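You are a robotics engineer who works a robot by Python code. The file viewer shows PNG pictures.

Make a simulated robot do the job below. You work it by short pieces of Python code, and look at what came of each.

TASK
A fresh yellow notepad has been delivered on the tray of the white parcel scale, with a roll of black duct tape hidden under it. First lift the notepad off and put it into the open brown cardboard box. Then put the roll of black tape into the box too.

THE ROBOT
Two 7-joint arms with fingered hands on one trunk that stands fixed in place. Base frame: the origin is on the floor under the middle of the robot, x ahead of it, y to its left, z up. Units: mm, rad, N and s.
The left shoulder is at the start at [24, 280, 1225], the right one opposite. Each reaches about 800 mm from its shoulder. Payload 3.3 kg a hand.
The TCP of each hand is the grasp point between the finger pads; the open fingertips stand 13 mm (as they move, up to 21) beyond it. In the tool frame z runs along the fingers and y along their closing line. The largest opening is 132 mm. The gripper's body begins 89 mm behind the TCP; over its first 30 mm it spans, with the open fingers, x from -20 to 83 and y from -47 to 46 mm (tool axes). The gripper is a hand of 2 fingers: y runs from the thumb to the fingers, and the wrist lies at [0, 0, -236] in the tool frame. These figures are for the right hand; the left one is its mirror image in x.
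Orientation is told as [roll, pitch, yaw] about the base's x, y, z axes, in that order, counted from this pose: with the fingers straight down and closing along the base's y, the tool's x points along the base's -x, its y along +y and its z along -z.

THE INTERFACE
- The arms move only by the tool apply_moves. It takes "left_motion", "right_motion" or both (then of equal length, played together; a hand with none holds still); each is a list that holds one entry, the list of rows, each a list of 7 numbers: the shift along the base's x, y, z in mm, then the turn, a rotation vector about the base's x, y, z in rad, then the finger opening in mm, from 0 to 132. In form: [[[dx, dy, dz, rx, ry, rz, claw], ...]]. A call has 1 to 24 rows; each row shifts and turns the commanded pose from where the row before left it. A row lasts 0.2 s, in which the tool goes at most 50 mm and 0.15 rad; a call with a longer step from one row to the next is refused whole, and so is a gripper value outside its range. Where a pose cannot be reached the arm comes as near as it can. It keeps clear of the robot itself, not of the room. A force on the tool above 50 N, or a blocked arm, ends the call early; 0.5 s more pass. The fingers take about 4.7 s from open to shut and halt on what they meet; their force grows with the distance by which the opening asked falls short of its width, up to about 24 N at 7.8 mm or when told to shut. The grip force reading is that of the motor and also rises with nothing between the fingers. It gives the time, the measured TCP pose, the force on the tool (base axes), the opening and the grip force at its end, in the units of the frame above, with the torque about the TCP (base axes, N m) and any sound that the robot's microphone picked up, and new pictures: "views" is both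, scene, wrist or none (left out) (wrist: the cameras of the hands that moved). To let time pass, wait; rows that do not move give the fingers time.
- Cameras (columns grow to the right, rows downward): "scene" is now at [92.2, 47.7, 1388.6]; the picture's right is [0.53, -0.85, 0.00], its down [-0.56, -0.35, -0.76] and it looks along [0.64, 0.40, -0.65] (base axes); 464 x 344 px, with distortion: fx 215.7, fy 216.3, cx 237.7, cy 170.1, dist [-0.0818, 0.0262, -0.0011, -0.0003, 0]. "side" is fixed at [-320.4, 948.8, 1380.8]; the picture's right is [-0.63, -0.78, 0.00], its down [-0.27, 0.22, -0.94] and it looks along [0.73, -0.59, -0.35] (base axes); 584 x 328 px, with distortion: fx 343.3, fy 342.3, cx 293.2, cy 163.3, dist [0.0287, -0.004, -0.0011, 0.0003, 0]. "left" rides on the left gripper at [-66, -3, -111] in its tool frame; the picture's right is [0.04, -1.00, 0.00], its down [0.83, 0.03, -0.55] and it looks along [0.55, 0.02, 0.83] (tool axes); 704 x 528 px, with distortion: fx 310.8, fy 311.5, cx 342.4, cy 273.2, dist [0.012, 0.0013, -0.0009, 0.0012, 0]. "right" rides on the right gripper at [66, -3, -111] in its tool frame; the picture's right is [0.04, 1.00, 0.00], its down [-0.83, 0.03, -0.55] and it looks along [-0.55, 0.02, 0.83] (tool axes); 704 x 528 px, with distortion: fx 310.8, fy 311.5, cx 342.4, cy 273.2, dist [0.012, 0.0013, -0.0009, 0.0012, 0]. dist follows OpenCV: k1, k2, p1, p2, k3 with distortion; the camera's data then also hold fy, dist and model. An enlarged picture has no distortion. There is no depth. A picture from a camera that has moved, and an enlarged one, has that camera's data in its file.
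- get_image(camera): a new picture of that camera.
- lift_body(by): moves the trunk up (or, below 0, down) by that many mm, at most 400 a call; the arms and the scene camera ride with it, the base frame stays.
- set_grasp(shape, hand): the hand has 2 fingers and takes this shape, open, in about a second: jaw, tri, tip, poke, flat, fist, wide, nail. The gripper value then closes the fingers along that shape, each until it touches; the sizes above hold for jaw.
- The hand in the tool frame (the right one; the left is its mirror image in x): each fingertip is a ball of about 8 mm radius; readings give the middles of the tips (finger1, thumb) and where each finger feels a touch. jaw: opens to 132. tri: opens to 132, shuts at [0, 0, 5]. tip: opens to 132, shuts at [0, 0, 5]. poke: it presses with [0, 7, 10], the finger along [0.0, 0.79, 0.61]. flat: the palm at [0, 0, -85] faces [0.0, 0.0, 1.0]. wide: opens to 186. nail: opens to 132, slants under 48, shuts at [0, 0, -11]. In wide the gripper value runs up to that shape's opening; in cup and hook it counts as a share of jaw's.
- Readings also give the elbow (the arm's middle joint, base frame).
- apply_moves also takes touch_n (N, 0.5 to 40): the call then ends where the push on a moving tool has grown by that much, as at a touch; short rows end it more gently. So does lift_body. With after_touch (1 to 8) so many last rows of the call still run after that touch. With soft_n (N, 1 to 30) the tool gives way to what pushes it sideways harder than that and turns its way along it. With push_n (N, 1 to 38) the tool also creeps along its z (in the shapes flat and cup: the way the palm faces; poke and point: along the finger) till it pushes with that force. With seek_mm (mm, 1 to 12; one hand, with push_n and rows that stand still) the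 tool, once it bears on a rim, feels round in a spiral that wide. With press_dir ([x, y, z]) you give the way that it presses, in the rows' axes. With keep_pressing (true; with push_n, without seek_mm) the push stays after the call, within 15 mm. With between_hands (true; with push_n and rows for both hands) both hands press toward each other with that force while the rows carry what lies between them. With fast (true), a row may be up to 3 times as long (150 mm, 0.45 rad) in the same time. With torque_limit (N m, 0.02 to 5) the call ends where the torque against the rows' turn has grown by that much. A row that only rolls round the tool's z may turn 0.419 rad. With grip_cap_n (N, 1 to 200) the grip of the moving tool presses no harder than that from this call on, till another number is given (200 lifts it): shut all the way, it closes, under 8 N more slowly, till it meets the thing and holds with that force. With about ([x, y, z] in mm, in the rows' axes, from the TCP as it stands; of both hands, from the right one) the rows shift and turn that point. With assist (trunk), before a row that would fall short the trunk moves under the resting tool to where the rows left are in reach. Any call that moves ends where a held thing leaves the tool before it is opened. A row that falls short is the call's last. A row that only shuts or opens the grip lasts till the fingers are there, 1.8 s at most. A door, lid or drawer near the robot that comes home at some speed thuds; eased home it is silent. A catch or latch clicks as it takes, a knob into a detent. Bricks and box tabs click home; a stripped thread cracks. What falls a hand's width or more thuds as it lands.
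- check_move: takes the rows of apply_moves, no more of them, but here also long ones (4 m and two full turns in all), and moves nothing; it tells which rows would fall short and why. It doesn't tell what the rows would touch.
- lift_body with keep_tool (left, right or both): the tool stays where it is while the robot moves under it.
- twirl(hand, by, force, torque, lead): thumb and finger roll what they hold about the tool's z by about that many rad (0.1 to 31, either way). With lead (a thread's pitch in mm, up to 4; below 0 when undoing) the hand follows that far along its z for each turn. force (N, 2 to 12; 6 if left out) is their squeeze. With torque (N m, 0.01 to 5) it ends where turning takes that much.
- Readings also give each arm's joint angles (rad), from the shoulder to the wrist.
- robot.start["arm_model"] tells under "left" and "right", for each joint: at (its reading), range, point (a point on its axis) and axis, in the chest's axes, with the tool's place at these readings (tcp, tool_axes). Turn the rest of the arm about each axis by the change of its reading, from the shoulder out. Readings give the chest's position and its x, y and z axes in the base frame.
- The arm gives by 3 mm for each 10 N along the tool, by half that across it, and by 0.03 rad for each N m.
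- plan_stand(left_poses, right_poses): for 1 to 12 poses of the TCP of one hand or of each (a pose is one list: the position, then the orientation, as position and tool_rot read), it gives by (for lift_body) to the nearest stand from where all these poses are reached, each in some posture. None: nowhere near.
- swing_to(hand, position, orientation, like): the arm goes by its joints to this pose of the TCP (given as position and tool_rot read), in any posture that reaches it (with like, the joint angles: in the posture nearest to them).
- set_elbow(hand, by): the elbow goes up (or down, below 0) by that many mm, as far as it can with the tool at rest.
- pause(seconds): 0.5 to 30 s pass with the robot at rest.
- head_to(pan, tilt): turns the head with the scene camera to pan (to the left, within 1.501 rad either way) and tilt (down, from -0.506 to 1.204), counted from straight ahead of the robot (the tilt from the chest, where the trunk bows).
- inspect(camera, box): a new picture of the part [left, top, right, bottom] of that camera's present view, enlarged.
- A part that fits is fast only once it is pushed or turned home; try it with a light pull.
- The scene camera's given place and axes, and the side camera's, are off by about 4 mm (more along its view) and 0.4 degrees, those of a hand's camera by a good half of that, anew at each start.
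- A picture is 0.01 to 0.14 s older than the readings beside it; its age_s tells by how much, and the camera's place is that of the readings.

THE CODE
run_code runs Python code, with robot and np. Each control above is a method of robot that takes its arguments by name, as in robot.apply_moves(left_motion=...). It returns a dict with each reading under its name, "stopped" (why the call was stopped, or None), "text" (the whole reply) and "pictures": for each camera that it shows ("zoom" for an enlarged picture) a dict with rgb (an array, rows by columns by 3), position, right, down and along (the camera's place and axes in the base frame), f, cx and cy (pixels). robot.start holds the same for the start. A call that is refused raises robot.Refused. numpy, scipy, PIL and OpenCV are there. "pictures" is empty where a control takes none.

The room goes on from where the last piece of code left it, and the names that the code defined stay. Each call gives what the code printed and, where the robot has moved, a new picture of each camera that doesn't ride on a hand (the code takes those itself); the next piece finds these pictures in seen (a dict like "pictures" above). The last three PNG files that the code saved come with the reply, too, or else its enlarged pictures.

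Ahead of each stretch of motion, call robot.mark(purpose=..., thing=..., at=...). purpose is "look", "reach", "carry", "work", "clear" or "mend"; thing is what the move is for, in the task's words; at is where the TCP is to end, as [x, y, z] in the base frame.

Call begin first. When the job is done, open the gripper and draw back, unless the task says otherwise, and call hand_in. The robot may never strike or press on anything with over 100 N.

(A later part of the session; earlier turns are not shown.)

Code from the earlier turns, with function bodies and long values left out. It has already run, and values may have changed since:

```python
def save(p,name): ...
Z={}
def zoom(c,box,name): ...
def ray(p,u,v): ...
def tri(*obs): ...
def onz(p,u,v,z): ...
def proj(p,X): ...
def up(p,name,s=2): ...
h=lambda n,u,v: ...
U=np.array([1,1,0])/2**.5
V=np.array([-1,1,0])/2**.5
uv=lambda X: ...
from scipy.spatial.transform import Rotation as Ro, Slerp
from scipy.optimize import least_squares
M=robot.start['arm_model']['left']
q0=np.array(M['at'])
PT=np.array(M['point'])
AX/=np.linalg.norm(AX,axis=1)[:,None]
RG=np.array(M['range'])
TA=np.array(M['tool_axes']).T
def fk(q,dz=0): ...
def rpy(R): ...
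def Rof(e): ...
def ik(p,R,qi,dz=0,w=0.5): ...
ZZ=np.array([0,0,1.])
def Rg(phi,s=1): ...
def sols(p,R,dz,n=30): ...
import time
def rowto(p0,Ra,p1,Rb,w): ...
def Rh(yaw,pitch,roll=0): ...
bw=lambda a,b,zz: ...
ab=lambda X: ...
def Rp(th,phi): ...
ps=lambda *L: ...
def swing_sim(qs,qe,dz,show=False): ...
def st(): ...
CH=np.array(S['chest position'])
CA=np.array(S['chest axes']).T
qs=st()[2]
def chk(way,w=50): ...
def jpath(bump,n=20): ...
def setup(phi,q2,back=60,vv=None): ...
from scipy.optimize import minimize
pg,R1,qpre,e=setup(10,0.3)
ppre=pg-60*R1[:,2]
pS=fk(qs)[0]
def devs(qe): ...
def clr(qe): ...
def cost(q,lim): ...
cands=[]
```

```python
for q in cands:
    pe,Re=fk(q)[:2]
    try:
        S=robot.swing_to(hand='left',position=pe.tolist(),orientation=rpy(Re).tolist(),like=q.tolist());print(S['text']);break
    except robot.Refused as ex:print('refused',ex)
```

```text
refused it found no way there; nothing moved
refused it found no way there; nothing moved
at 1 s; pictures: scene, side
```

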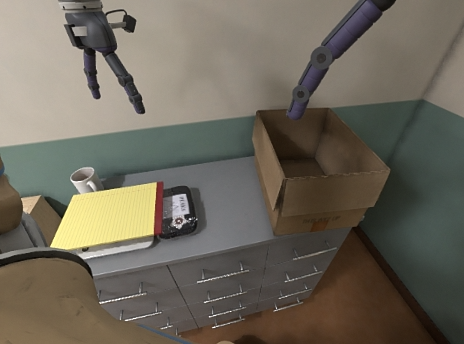

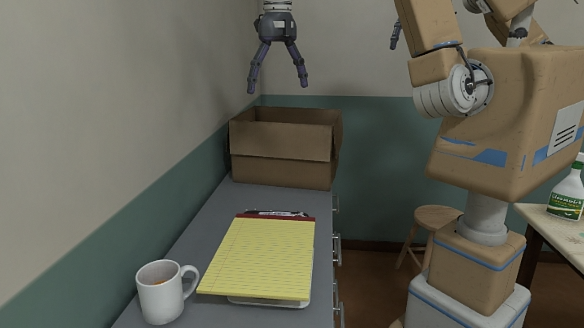

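```python
def rotm(a,t):
    K=np.array([[0,-a[2],a[1]],[a[2],0,-a[0]],[-a[1],a[0],0]]);return np.eye(3)+np.sin(t)*K+(1-np.cos(t))*K@K
def fk(q,dz=0):
    R=np.eye(3);t=np.zeros(3);pts=np.zeros((7,3));axs=np.zeros((7,3))
    for i in range(7):
        pts[i]=R@PT[i]+t;axs[i]=R@AX[i]
        Ri=rotm(AX[i],q[i]-q0[i]);t=R@(PT[i]-Ri@PT[i])+t;R=R@Ri
    o=CH+[0,0,dz]
    return CA@(R@np.array(M['tcp'])+t)+o,CA@R@TA,pts@CA.T+o,axs@CA.T
def follow(q,way,sub=2):
    out=[];q=q.copy()
    for p,R in way:
        for k in range(sub+1):
            a,b,pts,axs=fk(q)
            J=np.r_[np.cross(axs,a-pts).T/1000,axs.T*.3];E=R@b.T
            e=np.r_[(p-a)/1000,.15*np.array([E[2,1]-E[1,2],E[0,2]-E[2,0],E[1,0]-E[0,1]])]
            if k<sub-1:e/=(sub-k)
            q=np.clip(q+J.T@np.linalg.solve(J@J.T+1e-5*np.eye(6),e),RG[:,0],RG[:,1])
        out.append(q.copy())
    return np.array(out)
Q=jpath([0,0,0,0,0,-.4,0]);way=[fk(q)[:2] for q in Q]
print(follow(qs,way).round(2))
t=time.time();print(chk(way),time.time()-t)
```

```text
[[ 2.67  0.01  2.04  1.61  0.94  1.14 -1.53]
 [ 2.54  0.01  1.99  1.64  0.84  1.05 -1.49]
 [ 2.41  0.02  1.95  1.68  0.74  0.97 -1.44]
 [ 2.29  0.02  1.9   1.71  0.64  0.9  -1.38]
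 [ 2.18  0.01  1.87  1.74  0.54  0.84 -1.33]
 [ 2.06 -0.01  1.84  1.76  0.44  0.78 -1.27]
 [ 1.95 -0.04  1.81  1.78  0.34  0.73 -1.21]
 [ 1.83 -0.07  1.79  1.81  0.24  0.68 -1.15]
 [ 1.72 -0.12  1.77  1.83  0.14  0.63 -1.09]
 [ 1.6  -0.17  1.76  1.84  0.04  0.59 -1.02]
 [ 1.47 -0.23  1.76  1.86 -0.05  0.56 -0.96]
 [ 1.34 -0.29  1.76  1.88 -0.15  0.53 -0.89]
 [ 1.21 -0.36  1.77  1.89 -0.25  0.5  -0.82]
 [ 1.07 -0.4   1.79  1.91 -0.35  0.48 -0.75]
 [ 0.94 -0.4   1.83  1.93 -0.47  0.46 -0.68]
 [ 0.82 -0.4   1.9   1.96 -0.6   0.44 -0.6 ]
 [ 0.71 -0.4   2.02  2.   -0.77  0.44 -0.53]
 [ 0.64 -0.4   2.2   2.02 -0.99  0.44 -0.47]
 [ 0.58 -0.4   2.45  2.01 -1.26  0.42 -0.42]
 [ 0.47 -0.4   2.57  1.97 -1.47  0.36 -0.35]]
left hand would fall short: row 14, 17, 18, 19, 20 (row 14: the arm would meet the robot's body; short by 16.0 mm and 0.07 rad; another posture of the arm reaches the last pose; with assist the robot looks for a place from which the rows are in reach) 0.8645176887512207
at 1 s; pictures: scene, side
```

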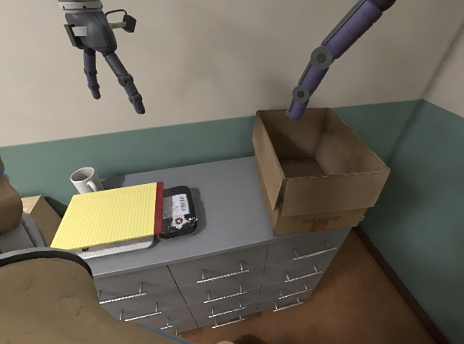

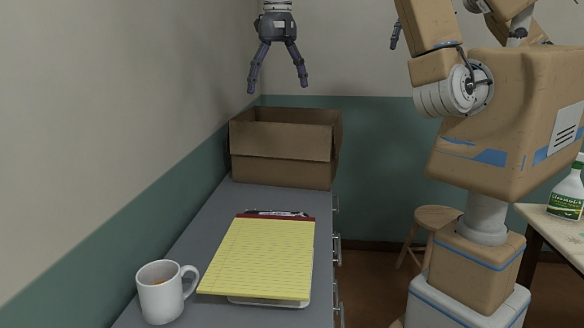

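```python
from scipy.interpolate import PchipInterpolator, CubicSpline
from scipy.spatial.transform import RotationSpline
def spl(keys,n):
    P_=np.array([k[0] for k in keys]);Rs=Ro.from_matrix([k[1] for k in keys])
    d=[max(np.linalg.norm(P_[i+1]-P_[i]),330*(Rs[i+1]*Rs[i].inv()).magnitude(),1) for i in range(len(keys)-1)]
    T=np.r_[0,np.cumsum(d)];ts=np.linspace(0,T[-1],n+1)[1:]
    return list(zip(PchipInterpolator(T,P_)(ts),Slerp(T,Rs)(ts).as_matrix()))
uvz=lambda u,v,zz:U*u+V*v+ZZ*zz
way=spl([(ppre,R1),(uvz(435,232,965),R1),(uvz(520,240,1030),Rh(58,8)),(uvz(620,230,1100),Rh(60,30)),(uvz(640,190,1180),Rh(60,55))],20)
Qb=follow(qpre,way)
for (p,R),q in zip(way,Qb):print(uv(p).round(),q.round(2),round(np.linalg.norm(fk(q)[0]-p)),fk(q)[2][3].round(),swing_sim(qs,q,0))
```

```text
[432. 229. 950.] [-0.85  0.08 -0.4   2.04  1.38  0.33  0.3 ] 0 [-182.  293. 1067.] (239, 950, 84)
[436. 233. 968.] [-0.88  0.11 -0.41  2.14  1.38  0.3   0.24] 0 [-188.  301. 1074.] (244, 968, 101)
[446. 236. 982.] [-0.9   0.14 -0.4   2.25  1.37  0.24  0.16] 0 [-191.  310. 1078.] (250, 982, 114)
[462. 238. 995.] [-0.89  0.17 -0.38  2.34  1.37  0.15  0.08] 0 [-187.  319. 1075.] (257, 995, 119)
[ 482.  239. 1007.] [-0.85  0.2  -0.34  2.42  1.36  0.04 -0.01] 0 [-178.  329. 1069.] (266, 1007, 126)
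[ 502.  240. 1019.] [-0.8   0.23 -0.29  2.49  1.37 -0.08 -0.1 ] 0 [-165.  338. 1059.] (272, 1019, 126)
[ 520.  240. 1030.] [-0.73  0.24 -0.23  2.51  1.38 -0.2  -0.2 ] 8 [-149.  344. 1048.] (275, 1022, 123)
[ 538.  240. 1042.] [-0.64  0.25 -0.16  2.51  1.42 -0.38 -0.36] 31 [-127.  348. 1034.] (272, 1012, 114)
[ 558.  240. 1054.] [-0.49  0.23 -0.05  2.51  1.47 -0.59 -0.58] 45 [ -90.  346. 1014.] (259, 1010, 115)
[ 577.  240. 1065.] [-0.24  0.12  0.15  2.51  1.47 -0.81 -0.94] 47 [-22. 320. 990.] (224, 1020, 134)
[ 595.  238. 1076.] [ 0.27 -0.12  0.54  2.51  1.47 -1.   -1.66] 41 [ 120.  259. 1002.] (125, 1047, 167)
[ 610.  235. 1088.] [ 1.05 -0.22  1.14  2.51  1.47 -1.05 -2.54] 31 [ 277.  242. 1139.] (81, 1036, 200)
[ 620.  230. 1099.] [ 1.38 -0.18  1.32  2.51  1.47 -0.93 -2.75] 23 [ 309.  255. 1226.] (99, 1053, 218)
[ 625.  225. 1110.] [ 1.5  -0.19  1.29  2.51  1.47 -0.77 -2.77] 15 [ 313.  253. 1260.] (92, 1071, 238)
[ 631.  219. 1122.] [ 1.57 -0.19  1.24  2.51  1.46 -0.62 -2.75] 0 [ 313.  252. 1281.] (85, 1086, 255)
[ 635.  213. 1134.] [ 1.62 -0.19  1.19  2.44  1.46 -0.48 -2.71] 0 [ 312.  251. 1299.] (75, 1103, 274)
[ 639.  208. 1145.] [ 1.68 -0.19  1.15  2.36  1.46 -0.35 -2.68] 0 [ 310.  252. 1316.] (66, 1119, 292)
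[ 641.  202. 1157.] [ 1.74 -0.18  1.13  2.28  1.47 -0.23 -2.63] 2 [ 308.  254. 1333.] (58, 1135, 310)
[ 641.  196. 1168.] [ 1.8  -0.17  1.12  2.19  1.47 -0.12 -2.59] 4 [ 304.  255. 1351.] (52, 1150, 327)
[ 640.  190. 1180.] [ 1.86 -0.17  1.13  2.11  1.47 -0.01 -2.55] 5 [ 298.  257. 1370.] (45, 1166, 344)
at 1 s; pictures: none, as the robot has not moved
```

```python
def cost(q,lim,q1m,q2m):
    p,R,pts,_=fk(q)
    return np.r_[(p-ppre)*.3,60*Ro.from_matrix(R@R1.T).as_rotvec(),5*max(0,devs(q)-lim),5*max(0,1045-p[2]),2000*max(0,q2m-q[1]),2000*max(0,q1m-q[0]),5*(q-qpre),5*max(0,95-clr(q))]
cands=[]
hi=RG[:,1]-.12;hi[4]=1.25
for lim,q1m,q2m in ((185,-1,.3),(185,-.6,.3),(185,-.25,.1),(185,-.25,.3),(185,.1,.1),(185,.5,.1)):
    s=least_squares(cost,np.clip(qpre,RG[:,0]+.13,hi-.01),bounds=(RG[:,0]+.12,hi),args=(lim,q1m,q2m));q=s.x;p,R,pts,_=fk(q)
    way=spl([(p,R),(uvz(440,240,985),R1),(ppre,R1),(pg,R1)],20);Qf=follow(q,way)
    print(q.round(2),p.round(),uv(p),R[:,2].round(2),R[:,1].round(2),pts[3].round(),swing_sim(qs,q,0),'->',Qf[-1].round(2));cands.append(q)
```

```text
[-0.81  0.3   0.37  1.89  1.24 -0.06  0.7 ] [  73.  720. 1053.] [ 560.5  457.8 1053.1] [0.22 0.94 0.25] [-0.21 -0.21  0.96] [-162.  375. 1069.] (134, 1053, 85) -> [-0.75  0.04 -0.13  1.93  1.13  0.23  0.33]
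[-0.57  0.3   0.39  1.91  1.24 -0.24  0.56] [ 108.  733. 1045.] [ 595.1  442.2 1044.7] [0.09 0.98 0.15] [-0.31 -0.12  0.94] [-108.  376. 1032.] (135, 1045, 91) -> [-0.75  0.03 -0.12  1.93  1.12  0.24  0.33]
[-0.25  0.1   0.27  2.01  1.25 -0.11 -0.12] [ 196.  665. 1044.] [ 609.   331.2 1044.5] [0.1  0.99 0.11] [-0.04 -0.1   0.99] [-26. 317. 990.] (162, 1044, 95) -> [-0.76 -0.02 -0.06  1.94  1.04  0.26  0.3 ]
[-0.21  0.3   0.41  1.91  1.25 -0.45 -0.11] [ 181.  741. 1044.] [ 651.8  395.7 1044.2] [ 0.03  1.   -0.03] [0.01 0.03 1.  ] [ -14.  377. 1002.] (143, 1044, 95) -> [-0.76 -0.01 -0.08  1.94  1.07  0.25  0.31]
[ 0.41  0.1   1.15  2.33  1.25 -1.7  -1.64] [ 244.  657. 1044.] [ 637.2  292.3 1044.4] [ 0.62  0.62 -0.48] [0.3  0.38 0.87] [ 145.  335. 1016.] (99, 986, 146) -> [ 0.93  0.01  2.57  2.14  1.46 -2.01 -3.  ]
[ 0.5   0.1   1.26  2.31  1.25 -1.77 -1.79] [ 245.  658. 1044.] [ 638.6  291.9 1044.5] [ 0.66  0.6  -0.46] [0.29 0.36 0.89] [ 165.  336. 1027.] (112, 978, 141) -> [ 0.93  0.01  2.57  2.14  1.46 -2.01 -3.  ]
at 1 s; pictures: none, as the robot has not moved
```

```python
tries=[(uvz(450,250,1050),Rh(52,-12),None),(uvz(470,330,1050),Rh(60,-12),None)]+[(*fk(cands[i])[:2],cands[i]) for i in (2,0)]
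for i,(pe,Re,q) in enumerate(tries):
    try:
        kw={} if q is None else {'like':q.tolist()}
        S=robot.swing_to(hand='left',position=pe.tolist(),orientation=rpy(Re).tolist(),**kw);print(i,S['text']);break
    except robot.Refused as ex:print(i,'refused',ex)
```

```text
0 refused it found no way there; nothing moved
1 refused it found no way there; nothing moved
2 refused it found no way there; nothing moved
3 refused it found no way there; nothing moved
at 1 s; pictures: scene, side
```

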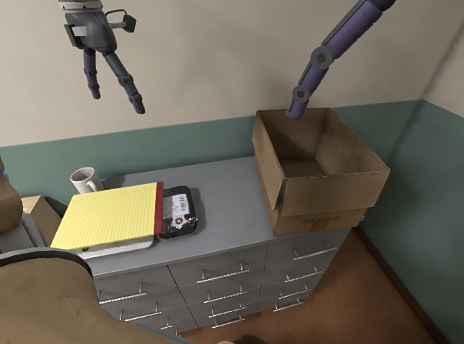

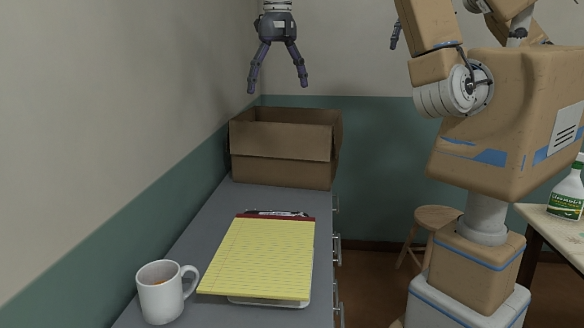

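```python
def selfmotion(q,n=80):
    p,R=fk(q)[:2];out=[q]
    for i in range(n):
        a,b,pts,axs=fk(q);J=np.r_[np.cross(axs,a-pts).T/1000,axs.T*.3];nv=np.linalg.svd(J)[2][-1]
        if fk(q+.01*nv)[2][3][2]>pts[3][2]:nv=-nv
        q2=follow(q+.08*nv,[(p,R)],1)[0]
        if fk(q2)[2][3][2]>pts[3][2]-.05 or np.linalg.norm(fk(q2)[0]-p)>2:break
        q=q2;out.append(q)
    return np.array(out)
p0,Rc,qs=st()
for pm,Rm in [((215,600,1070),Rh(100,10)),((240,600,1060),Rh(90,10)),((200,630,1050),Rh(95,5)),((250,620,1040),Rh(80,5)),((220,590,1030),Rh(90,5)),((180,600,1060),Rh(110,5))]:
    pm=np.array(pm,float);way=spl([(p0,Rc),(pm,Rm)],16);Qf=follow(qs,way);SM=selfmotion(Qf[-1])
    way2=spl([(pm,Rm),(uvz(440,240,985),R1),(ppre,R1),(pg,R1)],20);Q2=follow(SM[-1],way2)
    print(pm,chk(way));print('  arr',Qf[-1].round(2),'maxq4',Qf[:,3].max().round(2),'low',SM[-1].round(2),'minq2',SM[:,1].min().round(2),'end',Q2[-1].round(2),Q2[:,1].min().round(2))
```

```text
[ 215.  600. 1070.] left hand would fall short: row 6, 11, 12, 13, 14, 15, 16 (row 6: the arm would meet the robot's body; short by 16.0 mm and 0.087 rad; the last pose is in reach with the trunk moved by -100.0 mm; with assist the robot looks for a place from which the rows are in reach)
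  arr [ 1.66 -0.4   2.55  2.21 -0.62  0.11 -1.1 ] maxq4 2.39 low [ 1.66 -0.4   2.55  2.21 -0.62  0.11 -1.1 ] minq2 -0.4 end [ 0.55 -0.4   2.57  1.9  -1.47  0.11 -0.38] -0.4
[ 240.  600. 1060.] left hand would fall short: row 6, 11, 12, 13, 14, 15, 16 (row 6: the arm would meet the robot's body; short by 15.0 mm and 0.087 rad; another posture of the arm reaches the last pose; with assist the robot looks for a place from which the rows are in reach)
  arr [ 1.6  -0.4   2.57  2.24 -0.72 -0.06 -1.04] maxq4 2.43 low [ 1.6  -0.4   2.57  2.24 -0.72 -0.06 -1.04] minq2 -0.4 end [ 0.55 -0.4   2.57  1.9  -1.47  0.11 -0.38] -0.4
[ 200.  630. 1050.] left hand would fall short: row 6, 12, 13, 14, 15, 16 (row 6: the arm would meet the robot's body; short by 15.0 mm and 0.07 rad; another posture of the arm reaches the last pose; with assist the robot looks for a place from which the rows are in reach)
  arr [ 1.38 -0.4   2.41  2.18 -0.62  0.   -0.93] maxq4 2.45 low [ 1.38 -0.4   2.41  2.18 -0.62  0.   -0.93] minq2 -0.4 end [ 0.55 -0.4   2.57  1.9  -1.47  0.11 -0.38] -0.4
[ 250.  620. 1040.] left hand would fall short: row 6, 11, 12, 13, 14, 15, 16 (row 6: the arm would meet the robot's body; short by 16.0 mm and 0.087 rad; another posture of the arm reaches the last pose; with assist the robot looks for a place from which the rows are in reach)
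  arr [ 1.3  -0.4   2.45  2.18 -0.83 -0.18 -0.84] maxq4 2.48 low [ 1.3  -0.4   2.45  2.18 -0.83 -0.18 -0.84] minq2 -0.4 end [ 0.55 -0.4   2.57  1.9  -1.47  0.11 -0.38] -0.4
[ 220.  590. 1030.] left hand would fall short: row 5, 9, 10, 11, 12, 13, 14, 15, 16 (row 5: the arm would meet the robot's body; short by 9.0 mm and 0.052 rad; another posture of the arm reaches the last pose; with assist the robot looks for a place from which the rows are in reach)
  arr [ 1.4  -0.4   2.57  2.17 -0.82  0.06 -0.88] maxq4 2.48 low [ 1.4  -0.4   2.57  2.17 -0.82  0.06 -0.88] minq2 -0.4 end [ 0.55 -0.4   2.57  1.9  -1.47  0.11 -0.38] -0.4
[ 180.  600. 1060.] left hand would fall short: row 5, 9, 10, 11, 12, 13, 14, 15, 16 (row 5: the arm would meet the robot's body; short by 8.0 mm and 0.035 rad; the last pose is in reach with the trunk moved by -100.0 mm; with assist the robot looks for a place from which the rows are in reach)
  arr [ 1.56 -0.4   2.52  2.11 -0.6   0.34 -1.05] maxq4 2.36 low [ 1.56 -0.4   2.52  2.11 -0.6   0.34 -1.05] minq2 -0.4 end [ 0.55 -0.4   2.57  1.9  -1.47  0.11 -0.38] -0.4
at 1 s; pictures: scene, side
```

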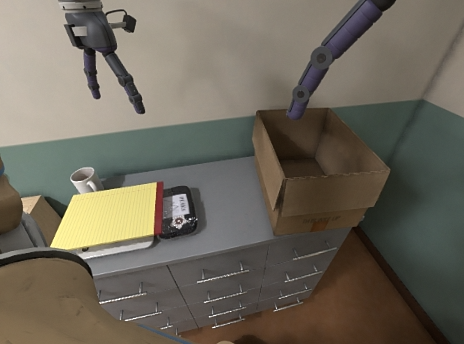

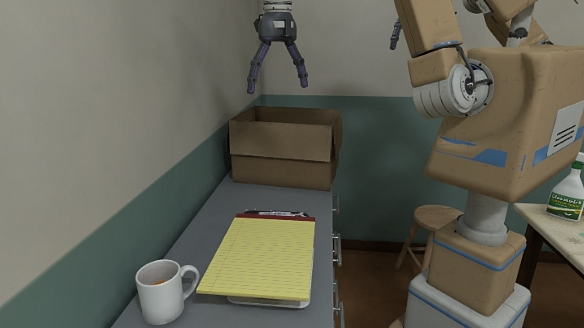

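```python
def seg(qa,qb,n=8):return [fk(qa+(qb-qa)*s) for s in np.linspace(0,1,n+1)]
def clrs(F):
    return np.array([min(np.hypot(max(465-X@U,0),max(X[2]-932,0)),np.hypot(max(415-X@U,0),max(X[2]-857,0))) for p,R,pts,_ in F for X in (pts[4],pts[5],(pts[5]+p)/2)])
def cost2(x):
    qm,qe=x[:7],x[7:];F=seg(qs,qm)+seg(qm,qe)[1:]
    Ps=np.array([f[0] for f in F]+[ppre]);Rs=Ro.from_matrix([f[1] for f in F]+[R1])
    L=np.linalg.norm(np.diff(Ps,axis=0),axis=1).sum();A_=(Rs[1:]*Rs[:-1].inv()).magnitude().sum()
    pen=(np.maximum(0,1040-Ps[:-1,2])**2).sum()+(np.maximum(0,100-clrs(F))**2).sum()
    return L+120*A_+pen*.5
lo=np.r_[[.7,.08,-2,1,-1.25,-1.8,-2.8],[-1.0,.1,-2,1,-1.3,-1.8,-2.8]];hi=np.r_[[1.2,1.5,2.3,2.2,1.25,1.8,2.8],[-.5,1.5,2.3,2.25,1.3,1.8,2.8]]
res=[]
for xm in ([.95,.2,.9,2,1.1,-.3,-1],[.95,.9,0,2,-.5,-.3,-1]):
    s=minimize(cost2,np.r_[xm,[-.85,.12,-.1,2.1,1.25,.3,.3]],bounds=list(zip(lo,hi)),method='L-BFGS-B',options=dict(maxiter=60));res.append(s.x)
    print(round(s.fun),s.x.round(2))
    for p,R,pts,_ in seg(qs,s.x[:7],4)+seg(s.x[:7],s.x[7:],4)[1:]:print('   ',p.round(),uv(p)[:2].round(),R[:,2].round(2),R[:,1].round(2),pts[3].round(),pts[5].round())
```

```text
1074 [ 1.19  0.08  0.93  1.48  1.25  0.13 -1.25 -0.5   0.1   0.31  2.25  1.08
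 -0.34 -0.13]
    [ 304.  474. 1280.] [550. 120.] [-0. -0. -1.] [-0.  1. -0.] [ 132.  305. 1546.] [ 304.  474. 1516.]
    [ 297.  555. 1196.] [602. 182.] [-0.14  0.14 -0.98] [-0.25  0.95  0.17] [ 224.  314. 1485.] [ 330.  522. 1428.]
    [ 265.  635. 1150.] [637. 262.] [-0.29  0.36 -0.88] [-0.33  0.83  0.45] [ 286.  320. 1395.] [ 335.  550. 1359.]
    [ 246.  700. 1139.] [669. 321.] [-0.4   0.61 -0.69] [-0.21  0.67  0.71] [ 311.  324. 1289.] [ 340.  557. 1302.]
    [ 265.  735. 1130.] [707. 332.] [-0.37  0.81 -0.46] [0.07 0.51 0.86] [ 295.  326. 1181.] [ 352.  544. 1238.]
    [ 219.  744. 1123.] [681. 371.] [-0.38  0.91 -0.18] [0.07 0.23 0.97] [ 234.  325. 1080.] [ 309.  530. 1167.]
    [ 204.  733. 1118.] [662. 374.] [-0.22  0.97  0.03] [ 0.09 -0.01  1.  ] [ 138.  323. 1011.] [ 257.  503. 1110.]
    [ 203.  701. 1091.] [639. 353.] [0.04 0.99 0.1 ] [ 0.07 -0.1   0.99] [ 22. 321. 987.] [ 193.  466. 1068.]
    [ 188.  651. 1040.] [594. 327.] [ 0.3   0.95 -0.03] [0.07 0.01 1.  ] [ -96.  318. 1011.] [ 118.  425. 1046.]
1353 [ 1.2   0.08  1.54  1.7   1.25  1.8  -2.04 -0.5   0.21  1.26  1.71  1.3
  1.8  -2.8 ]
    [ 304.  474. 1280.] [550. 120.] [-0. -0. -1.] [-0.  1. -0.] [ 132.  305. 1546.] [ 304.  474. 1516.]
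    [ 222.  495. 1196.] [506. 193.] [-0.53 -0.03 -0.85] [ 0.    1.   -0.04] [ 226.  312. 1483.] [ 347.  502. 1397.]
    [ 133.  504. 1178.] [450. 262.] [-0.89 -0.09 -0.45] [-0.06  0.99 -0.09] [ 289.  319. 1390.] [ 344.  525. 1283.]
    [  75.  502. 1206.] [408. 302.] [-0.98 -0.17  0.07] [-0.18  0.98 -0.09] [ 311.  326. 1280.] [ 307.  543. 1189.]
    [  64.  490. 1249.] [392. 302.] [-0.79 -0.28  0.54] [-0.32  0.95  0.02] [ 290.  332. 1170.] [ 251.  555. 1121.]
    [  54.  491. 1249.] [385. 309.] [-0.5  -0.32  0.8 ] [-0.42  0.9   0.1 ] [ 222.  341. 1072.] [ 172.  567. 1059.]
    [  50.  491. 1250.] [383. 312.] [-0.13 -0.36  0.92] [-0.48  0.84  0.26] [ 121.  351. 1010.] [  82.  577. 1032.]
    [  51.  489. 1247.] [382. 310.] [ 0.24 -0.41  0.88] [-0.44  0.76  0.47] [  5. 360. 995.] [  -6.  585. 1038.]
    [  52.  487. 1236.] [381. 308.] [ 0.56 -0.45  0.7 ] [-0.3   0.67  0.68] [-107.  369. 1029.] [ -81.  592. 1072.]
at 1 s; pictures: none, as the robot has not moved
```

```python
qe=np.array([-.8,.1,-.05,2.2,1.28,.2,.2])
for qm in ([.9,.1,.9,1.85,1.15,0,-.9],[.9,.1,.6,1.9,1.2,0,-1.2],[1.0,.1,.6,2.0,1.2,-.3,-1.5],[.8,.1,.5,2.0,1.25,-.2,-1.3],[1.0,.1,1.0,2.0,1.2,.1,-1.0]):
    qm=np.array(qm);pm,Rm=fk(qm)[:2];SM=selfmotion(qm)
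    way2=spl([(pm,Rm),(uvz(440,240,985),R1),(ppre,R1),(pg,R1)],20);Q2=follow(SM[-1],way2)
    print(qm,round(cost2(np.r_[qm,qe])),'low',SM[-1].round(2),'end',Q2[-1].round(2))
    for p,R,pts,_ in seg(qs,qm,3)[1:]+seg(qm,qe,3)[1:]:print('   ',p.round(),uv(p)[:2].round(),R[:,2].round(2),R[:,1].round(2),pts[3].round(),pts[5].round())
```

```text
[ 0.9   0.1   0.9   1.85  1.15  0.   -0.9 ] 1297 low [ 0.74  0.26  0.66  1.8   1.46 -0.13 -0.82] end [-0.76 -0.12  0.05  1.96  0.89  0.3   0.26]
    [ 250.  576. 1134.] [583. 231.] [-0.28  0.15 -0.95] [-0.49  0.83  0.27] [ 264.  318. 1436.] [ 316.  541. 1358.]
    [ 155.  683. 1111.] [592. 373.] [-0.53  0.5  -0.68] [-0.53  0.44  0.73] [ 311.  327. 1271.] [ 280.  565. 1272.]
    [ 162.  747. 1158.] [643. 414.] [-0.45  0.86 -0.24] [-0.27  0.12  0.95] [ 256.  331. 1109.] [ 269.  544. 1215.]
    [ 171.  711. 1178.] [624. 382.] [-0.33  0.92  0.2 ] [-0.11 -0.25  0.96] [ 136.  325. 1011.] [ 249.  493. 1130.]
    [ 191.  646. 1125.] [592. 322.] [0.05 0.93 0.37] [-0.1  -0.36  0.93] [-21. 317. 989.] [ 178.  427. 1038.]
    [ 144.  567. 1031.] [503. 299.] [0.41 0.89 0.17] [-0.08 -0.15  0.98] [-169.  308. 1056.] [ 47. 355. 990.]
[ 0.9  0.1  0.6  1.9  1.2  0.  -1.2] 1340 low [ 0.81  0.27  0.4   1.86  1.46 -0.1  -1.14] end [-0.76 -0.03 -0.05  1.94  1.03  0.26  0.3 ]
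    [ 229.  592. 1155.] [581. 257.] [-0.29  0.19 -0.94] [-0.46  0.83  0.31] [ 263.  318. 1438.] [ 299.  548. 1377.]
    [ 148.  696. 1183.] [597. 387.] [-0.54  0.6  -0.6 ] [-0.4   0.44  0.8 ] [ 311.  325. 1277.] [ 276.  556. 1323.]
    [ 227.  723. 1253.] [672. 350.] [-0.32  0.95 -0.06] [-0.01  0.06  1.  ] [ 260.  325. 1113.] [ 303.  499. 1266.]
    [ 234.  679. 1202.] [646. 315.] [-0.18  0.95  0.25] [ 0.03 -0.25  0.97] [ 138.  320. 1011.] [ 277.  454. 1142.]
    [ 218.  625. 1118.] [596. 288.] [0.13 0.93 0.35] [-0.04 -0.34  0.94] [-21. 314. 989.] [ 187.  405. 1036.]
    [ 144.  567. 1031.] [503. 299.] [0.41 0.89 0.17] [-0.08 -0.15  0.98] [-169.  308. 1056.] [ 47. 355. 990.]
[ 1.   0.1  0.6  2.   1.2 -0.3 -1.5] 1357 low [ 0.9   0.28  0.4   1.97  1.46 -0.39 -1.44] end [-0.76 -0.13  0.06  1.96  0.87  0.3   0.26]
    [ 247.  596. 1154.] [596. 247.] [-0.18  0.2  -0.96] [-0.4   0.88  0.26] [ 257.  318. 1446.] [ 289.  548. 1381.]
    [ 176.  712. 1184.] [627. 379.] [-0.34  0.67 -0.66] [-0.36  0.55  0.75] [ 310.  325. 1296.] [ 257.  553. 1339.]
    [ 269.  728. 1270.] [704. 324.] [-0.06  0.99 -0.13] [0.09 0.14 0.99] [ 276.  325. 1138.] [ 282.  494. 1302.]
    [ 260.  685. 1200.] [668. 301.] [-0.07  0.99  0.12] [ 0.08 -0.12  0.99] [ 156.  320. 1019.] [ 276.  451. 1171.]
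    [ 228.  629. 1112.] [606. 284.] [0.14 0.95 0.27] [ 0.01 -0.27  0.96] [-11. 314. 988.] [ 194.  404. 1049.]
    [ 144.  567. 1031.] [503. 299.] [0.41 0.89 0.17] [-0.08 -0.15  0.98] [-169.  308. 1056.] [ 47. 355. 990.]
[ 0.8   0.1   0.5   2.    1.25 -0.2  -1.3 ] 1352 low [ 0.73  0.25  0.34  1.98  1.46 -0.27 -1.26] end [-0.76 -0.04 -0.05  1.95  1.02  0.26  0.3 ]
    [ 227.  596. 1148.] [582. 261.] [-0.27  0.2  -0.94] [-0.45  0.84  0.31] [ 267.  318. 1431.] [ 291.  549. 1370.]
    [ 153.  704. 1186.] [606. 390.] [-0.48  0.66 -0.58] [-0.36  0.45  0.82] [ 311.  324. 1259.] [ 266.  547. 1322.]
    [ 266.  710. 1245.] [690. 314.] [-0.12  0.99 -0.06] [0.09 0.07 0.99] [ 244.  323. 1091.] [ 295.  476. 1258.]
    [ 254.  670. 1179.] [654. 294.] [-0.06  0.98  0.18] [ 0.08 -0.17  0.98] [ 121.  318. 1004.] [ 268.  438. 1137.]
    [ 220.  621. 1101.] [594. 284.] [0.17 0.95 0.27] [-0.   -0.28  0.96] [-30. 313. 990.] [ 180.  397. 1036.]
    [ 144.  567. 1031.] [503. 299.] [0.41 0.89 0.17] [-0.08 -0.15  0.98] [-169.  308. 1056.] [ 47. 355. 990.]
[ 1.   0.1  1.   2.   1.2  0.1 -1. ] 1389 low [ 0.85  0.22  0.82  1.97  1.47  0.02 -0.95] end [-0.76 -0.16  0.09  1.96  0.84  0.31  0.25]
    [ 242.  552. 1128.] [561. 219.] [-0.29  0.07 -0.96] [-0.48  0.86  0.2 ] [ 259.  318. 1443.] [ 309.  536. 1354.]
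    [ 128.  640. 1090.] [543. 362.] [-0.55  0.34 -0.76] [-0.59  0.49  0.64] [ 310.  327. 1289.] [ 258.  559. 1270.]
    [  87.  711. 1148.] [564. 441.] [-0.61  0.71 -0.35] [-0.38  0.12  0.91] [ 271.  333. 1131.] [ 230.  542. 1231.]
    [ 115.  698. 1202.] [575. 412.] [-0.49  0.85  0.19] [-0.16 -0.3   0.94] [ 152.  326. 1019.] [ 231.  497. 1157.]
    [ 172.  647. 1153.] [579. 336.] [-0.03  0.91  0.41] [-0.13 -0.41  0.9 ] [-12. 318. 988.] [ 179.  432. 1055.]
    [ 144.  567. 1031.] [503. 299.] [0.41 0.89 0.17] [-0.08 -0.15  0.98] [-169.  308. 1056.] [ 47. 355. 990.]
at 1 s; pictures: none, as the robot has not moved
```

```python
qm=np.array([.72,.1,.75,1.88,1.2,-.1,-.85]);qe=np.array([-.8,.1,-.05,2.2,1.28,.24,.2])
for q in (qm,qe):
    pe,Re=fk(q)[:2];print(pe.round())
    try:
        S=robot.swing_to(hand='left',position=pe.tolist(),orientation=rpy(Re).tolist(),like=q.tolist());print(S['time_s'],S['left_position'],S['left_joint angles'],S['stopped'],S['chest position'])
    except robot.Refused as ex:print('refused',ex);break
```

```text
[ 194.  742. 1158.]
5.0 [192.5, 742.2, 1158.4] [1.265, -0.182, 1.482, 1.976, 0.335, 0.077, -1.145] None [6.5, 2.6, 1275.1]
[ 145.  564. 1041.]
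refused it found no way there; nothing moved
at 5 s; pictures: scene, side
```

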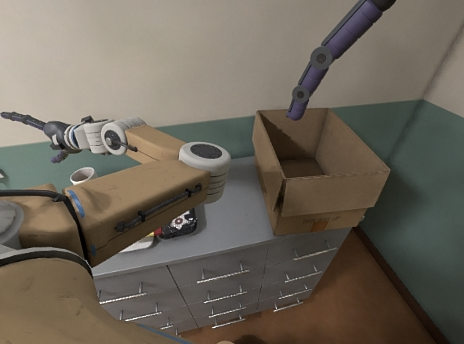

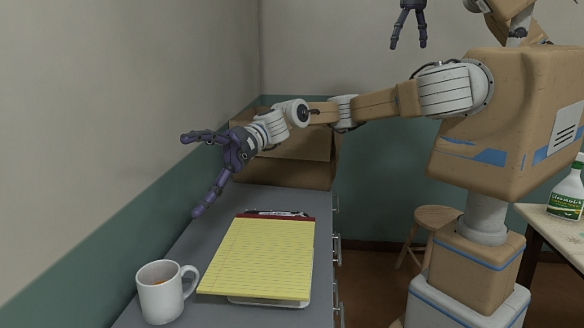

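```python
def nullv(q):
    a,b,pts,axs=fk(q);J=np.r_[np.cross(axs,a-pts).T/1000,axs.T*.3];n=np.linalg.svd(J)[2][-1];return n*np.sign(n[0])
p0,Rc,qn=st();mid=RG.mean(1);hr=(RG[:,1]-RG[:,0])/2
for q in (q0,qs,qn):
    n=nullv(q);print(n.round(2),'mid',(n@(q-mid)).round(2),'midn',(n@((q-mid)/hr**2)).round(2),'q0',(n@(q-q0)).round(2),'zero',(n@q).round(2))
print(follow(qs,[fk(qs+(qm-qs)*s)[:2] for s in np.linspace(0,1,21)[1:]])[-1].round(2))
print(follow(qs,spl([fk(qs)[:2],fk(qm)[:2]],20))[-1].round(2))
SM=selfmotion(qn);print(SM[-1].round(2),fk(SM[-1])[2][3],S['left_elbow'])
way2=spl([(p0,Rc),(uvz(440,240,985),R1),(ppre,R1),(pg,R1)],20);print(chk(way2));print(follow(qn,way2)[3::4].round(2));print(follow(SM[-1],way2)[3::4].round(2))
print(S['text'])
zoom('side',[170,80,370,225],'w1');up(Z['w1'],'w1.png')
zoom('scene',[0,95,160,185],'w2');up(Z['w2'],'w2.png')
```

```text
[ 0.09 -0.1   0.1   0.19 -0.73 -0.01 -0.63] mid 0.68 midn -0.11 q0 0.0 zero 0.89
[ 0.21  0.02  0.34  0.16 -0.77  0.13 -0.46] mid 1.23 midn -0.02 q0 -0.08 zero 1.64
[ 0.45 -0.04  0.57  0.02 -0.64  0.06 -0.21] mid 1.11 midn 0.13 q0 -0.93 zero 1.51
[ 1.49 -0.17  1.77  1.96  0.01  0.11 -1.25]
[ 1.5  -0.16  1.78  1.96 -0.01  0.11 -1.25]
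[ 0.6   0.26  0.55  1.87  1.47 -0.21 -0.81] [ 196.38454787  368.63039022 1058.74611139] [298.9, 255.8, 1188.3]
left hand would fall short: row 5, 6, 7, 8, 9, 10, 11, 12, 13, 14, 15, 17 (row 5: joint 4 at its end (1 is at the shoulder); short by 12.0 mm and 0.035 rad; another posture of the arm reaches the last pose; with assist the robot looks for a place from which the rows are in reach)
[[ 0.97 -0.4   1.54  2.49  0.17 -0.28 -0.91]
 [ 0.43 -0.4   1.6   2.51 -0.16 -0.3  -0.28]
 [ 0.4  -0.4   2.19  2.51 -0.7   0.63 -0.07]
 [ 0.5  -0.4   2.57  2.1  -1.47  0.35 -0.23]
 [ 0.55 -0.4   2.57  1.9  -1.47  0.11 -0.38]]
[[ 0.2  -0.03  0.39  2.47  1.43 -0.25 -0.97]
 [-0.43 -0.23  0.07  2.51  1.22 -0.1  -0.55]
 [-0.89 -0.19 -0.12  2.45  1.06  0.18 -0.05]
 [-0.93 -0.15 -0.14  2.07  1.01  0.4   0.24]
 [-0.76 -0.06 -0.02  1.95  0.98  0.28  0.29]]
time_s: 5.0
left_position: [192.5, 742.2, 1158.4]
left_tool_rot: [1.416, -0.131, 0.376]
left_contact_force: [-0.7, -1.3, -0.4]
left_torque: [0.0, -0.01, 0.01]
left_width: 132.0
left_gripper_force: 0.0
left_shape: jaw
left_fingertips: [[-0.2, 73.8, 5.6], [-0.4, -75.6, 5.0]]
left_joint angles: [1.265, -0.182, 1.482, 1.976, 0.335, 0.077, -1.145]
left_elbow: [298.9, 255.8, 1188.3]
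right_position: [283.3, 27.8, 1356.0]
right_tool_rot: [0.0, 0.003, 0.001]
right_contact_force: [-0.4, 0.1, -0.1]
right_torque: [0.0, 0.0, 0.01]
right_width: 132.0
right_gripper_force: 0.0
right_shape: jaw
right_fingertips: [[-0.6, 73.8, 4.4], [0.1, -74.4, 5.0]]
right_joint angles: [2.566, -0.276, -2.107, 0.801, 1.031, 2.004, -2.707]
right_elbow: [185.6, -178.4, 1496.4]
trunk travel left (down, up): [-556.0, 204.0]
chest position: [6.5, 2.6, 1275.1]
chest axes: [[0.9999, 0.0, -0.0128], [0.0, 1.0, -0.0018], [0.0128, 0.0018, 0.9999]]
head pan, tilt: [0.555, 0.71]
w1 (327, 584, 3) {'position': array([-320.4,  948.8, 1380.8]), 'right': array([-0.63  , -0.7766,  0.    ]), 'down': array([-0.2702,  0.2192, -0.9375]), 'along': array([ 0.7281, -0.5906, -0.3479]), 'f': 774.0, 'cx': 343.9, 'cy': 187.8, 'age_s': 0.096}
w2 (348, 464, 3) {'position': array([  90.4,   47.6, 1439.4]), 'right': array([ 5.272e-01, -8.497e-01, -2.000e-04]), 'down': array([-0.5564, -0.345 , -0.7559]), 'along': array([ 0.6422,  0.3986, -0.6547]), 'f': 572.0, 'cx': 672.1, 'cy': 257.8, 'age_s': 0.037}
at 5 s; pictures: scene, side, w1.png, w2.png
```

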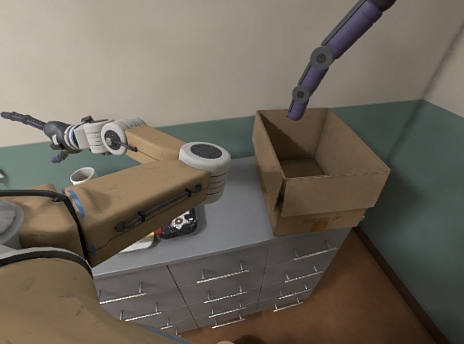

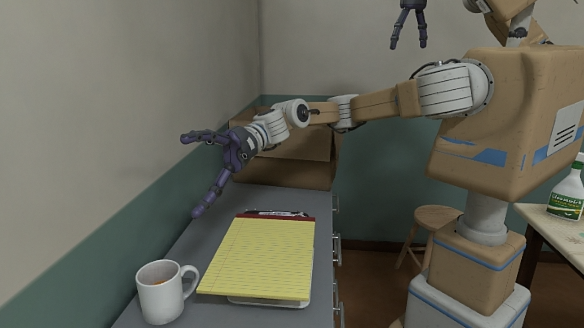

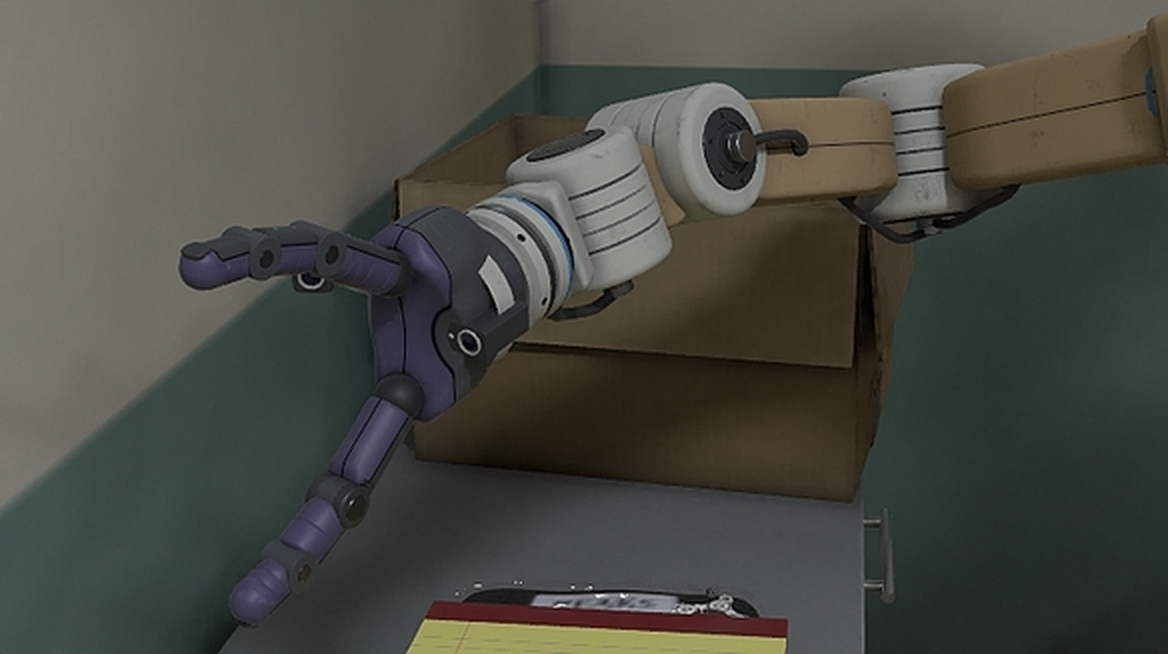

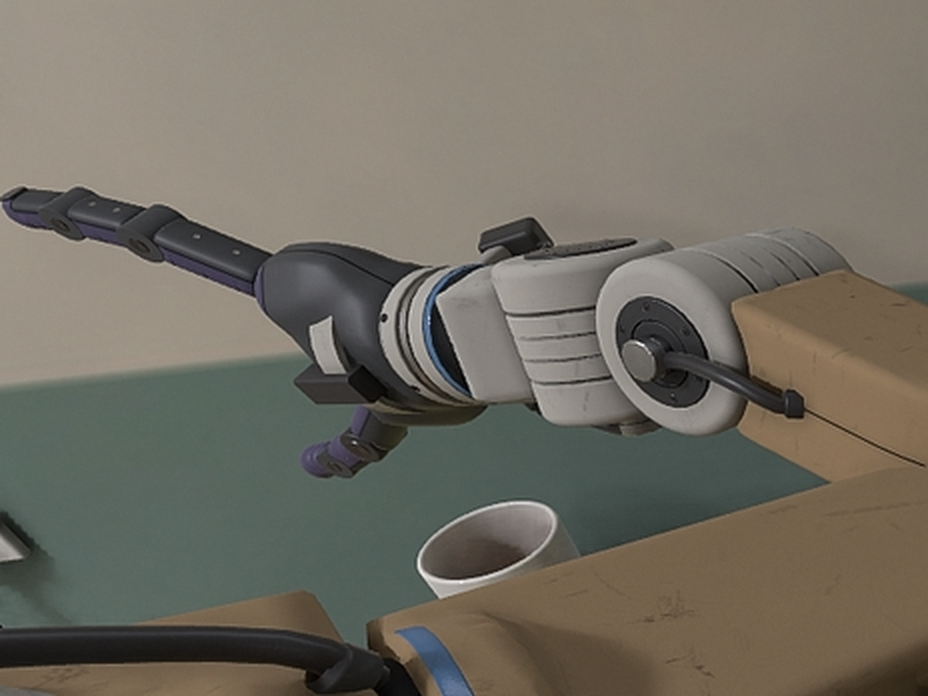

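```python
S=robot.set_elbow(hand='left',by=-125);print(S['time_s'],S['left_position'],S['left_joint angles'],S['left_elbow'],S['stopped'])
p0,Rc,qn=st()
qa=np.array([-.85,.1,-.2,2.15,1.3,.28,.25])
ways={}
for name,bump in (('a',[0,0,0,0,0,0,0]),('b',[0,0,0,0,0,-.3,0]),('c',[0,0,-.2,0,0,-.3,0])):
    w=[fk(qn+(qa-qn)*s+np.array(bump)*4*s*(1-s))[:2] for s in np.linspace(0,1,11)[1:]]
    w+= [(uvz(435,240,965),R1),(ppre,R1),(pg,R1)];ways[name]=w
    print(name,chk(w));print([uv(x[0]).round().tolist() for x in w]);print(follow(qn,w)[-3:].round(2))
```

```text
6.5 [193.0, 742.1, 1158.5] [0.691, 0.131, 0.7, 1.899, 1.264, -0.127, -0.857] [217.2, 338.5, 1068.7] None
a every row is in reach
[[651.0, 379.0, 1166.0], [645.0, 364.0, 1165.0], [638.0, 346.0, 1158.0], [629.0, 328.0, 1144.0], [616.0, 309.0, 1125.0], [599.0, 293.0, 1102.0], [576.0, 280.0, 1076.0], [548.0, 270.0, 1049.0], [514.0, 266.0, 1023.0], [476.0, 265.0, 1000.0], [435.0, 240.0, 965.0], [433.0, 224.0, 928.0], [492.0, 234.0, 928.0]]
[[-0.98 -0.4   0.15  2.16  0.6   0.42  0.16]
 [-0.88 -0.4   0.15  1.99  0.63  0.51  0.18]
 [-0.74 -0.3   0.25  1.98  0.62  0.34  0.19]]
b every row is in reach
[[668.0, 368.0, 1150.0], [672.0, 348.0, 1132.0], [668.0, 329.0, 1109.0], [658.0, 312.0, 1084.0], [640.0, 299.0, 1060.0], [616.0, 289.0, 1037.0], [588.0, 282.0, 1018.0], [554.0, 276.0, 1004.0], [516.0, 270.0, 998.0], [476.0, 265.0, 1000.0], [435.0, 240.0, 965.0], [433.0, 224.0, 928.0], [492.0, 234.0, 928.0]]
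[[-0.97 -0.4   0.19  2.16  0.54  0.43  0.15]
 [-0.87 -0.4   0.18  1.99  0.59  0.52  0.17]
 [-0.74 -0.31  0.27  1.98  0.59  0.35  0.18]]
c every row is in reach
[[681.0, 344.0, 1164.0], [691.0, 299.0, 1148.0], [688.0, 260.0, 1119.0], [673.0, 231.0, 1083.0], [648.0, 215.0, 1047.0], [617.0, 210.0, 1016.0], [582.0, 216.0, 994.0], [545.0, 229.0, 983.0], [510.0, 246.0, 984.0], [476.0, 265.0, 1000.0], [435.0, 240.0, 965.0], [433.0, 224.0, 928.0], [492.0, 234.0, 928.0]]
[[-0.97 -0.4   0.16  2.16  0.57  0.43  0.16]
 [-0.87 -0.4   0.16  1.99  0.61  0.51  0.18]
 [-0.74 -0.3   0.25  1.98  0.61  0.34  0.19]]
at 6 s; pictures: scene, side
```

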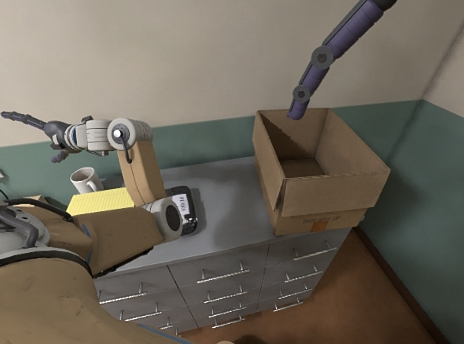

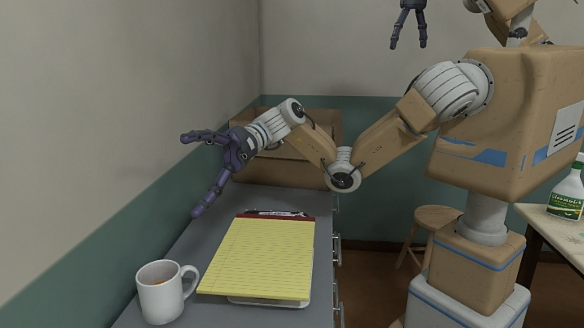

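```python
def mkrows(way,ws,start=None):
    p,R=start if start else st()[:2];rows=[]
    ws=np.broadcast_to(ws,len(way))
    for (a,b),w in zip(way,ws):rows.append(rowto(p,R,a,b,w));p,R=a,b
    return rows
def spl(keys,n,ease=0.5):
    P_=np.array([k[0] for k in keys]);Rs=Ro.from_matrix([k[1] for k in keys])
    d=[max(np.linalg.norm(P_[i+1]-P_[i]),330*(Rs[i+1]*Rs[i].inv()).magnitude(),1) for i in range(len(keys)-1)]
    T=np.r_[0,np.cumsum(d)];s=np.linspace(0,1,n+1)[1:];s=(1-ease)*s+ease*(3*s*s-2*s**3);ts=np.clip(s*T[-1],0,T[-1])
    return list(zip(PchipInterpolator(T,P_)(ts),Slerp(T,Rs)(ts).as_matrix()))
def info():
    print({k:S[k] for k in ('time_s','stopped','left_position','left_tool_rot','left_contact_force','left_torque','left_width','left_gripper_force','left_fingertips','left_joint angles','left_elbow','chest position')})
    print({k:v for k,v in S.items() if k not in robot.start and k!='pictures'})
ppre=pg-70*R1[:,2]
way=spl([(p0,Rc),(uvz(615,300,1085),Rh(90,-8)),(uvz(520,265,1025),Rh(70,-10)),(uvz(440,237,988),Rh(58,-5)),(ppre,R1)],20)
rows=mkrows(way,44);c=robot.check_move(left_motion=[rows])['text'];print(c)
print([uv(x[0]).round().tolist() for x in way]);Qf=follow(qn,way);print(clrs([fk(q) for q in Qf]).min())
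if c.startswith('every'):
    robot.mark(purpose='reach',thing='yellow notepad',at=pg.tolist())
    S=robot.apply_moves(left_motion=[rows],views='wrist');info();CMD=way[-1]
    L1=S['pictures']['left'];up(L1,'l1.png')
```

```text
every row is in reach
left fingertips at the last pose, as now bent (base frame): [[146.0, 460.0, 1002.0], [146.0, 460.0, 853.0]]
[[661.0, 380.0, 1153.0], [659.0, 370.0, 1146.0], [656.0, 359.0, 1138.0], [652.0, 347.0, 1129.0], [645.0, 335.0, 1118.0], [636.0, 323.0, 1107.0], [625.0, 310.0, 1095.0], [612.0, 298.0, 1083.0], [595.0, 288.0, 1069.0], [573.0, 280.0, 1055.0], [549.0, 274.0, 1041.0], [525.0, 267.0, 1028.0], [501.0, 259.0, 1017.0], [476.0, 252.0, 1008.0], [454.0, 244.0, 1000.0], [441.0, 238.0, 989.0], [434.0, 232.0, 975.0], [428.0, 227.0, 958.0], [425.0, 224.0, 942.0], [423.0, 222.0, 928.0]]
87.61006508935154
{'time_s': 11.2, 'stopped': None, 'left_position': [140.9, 457.5, 929.4], 'left_tool_rot': [1.573, 0.0, -0.613], 'left_contact_force': [0.0, 0.5, -0.1], 'left_torque': [-0.01, -0.02, -0.02], 'left_width': 43.2, 'left_gripper_force': 0.1, 'left_fingertips': [[0.1, 29.7, 4.9], [0.2, -31.1, 5.5]], 'left_joint angles': [-0.892, -0.148, -0.18, 1.972, 1.084, 0.456, 0.302], 'left_elbow': [-185.0, 231.6, 1075.9], 'chest position': [4.1, 1.4, 1275.0]}
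{"left joints allow a turn about the tool's z of": [3.316, -0.175]}
at 11 s; pictures: scene, side, l1.png
```

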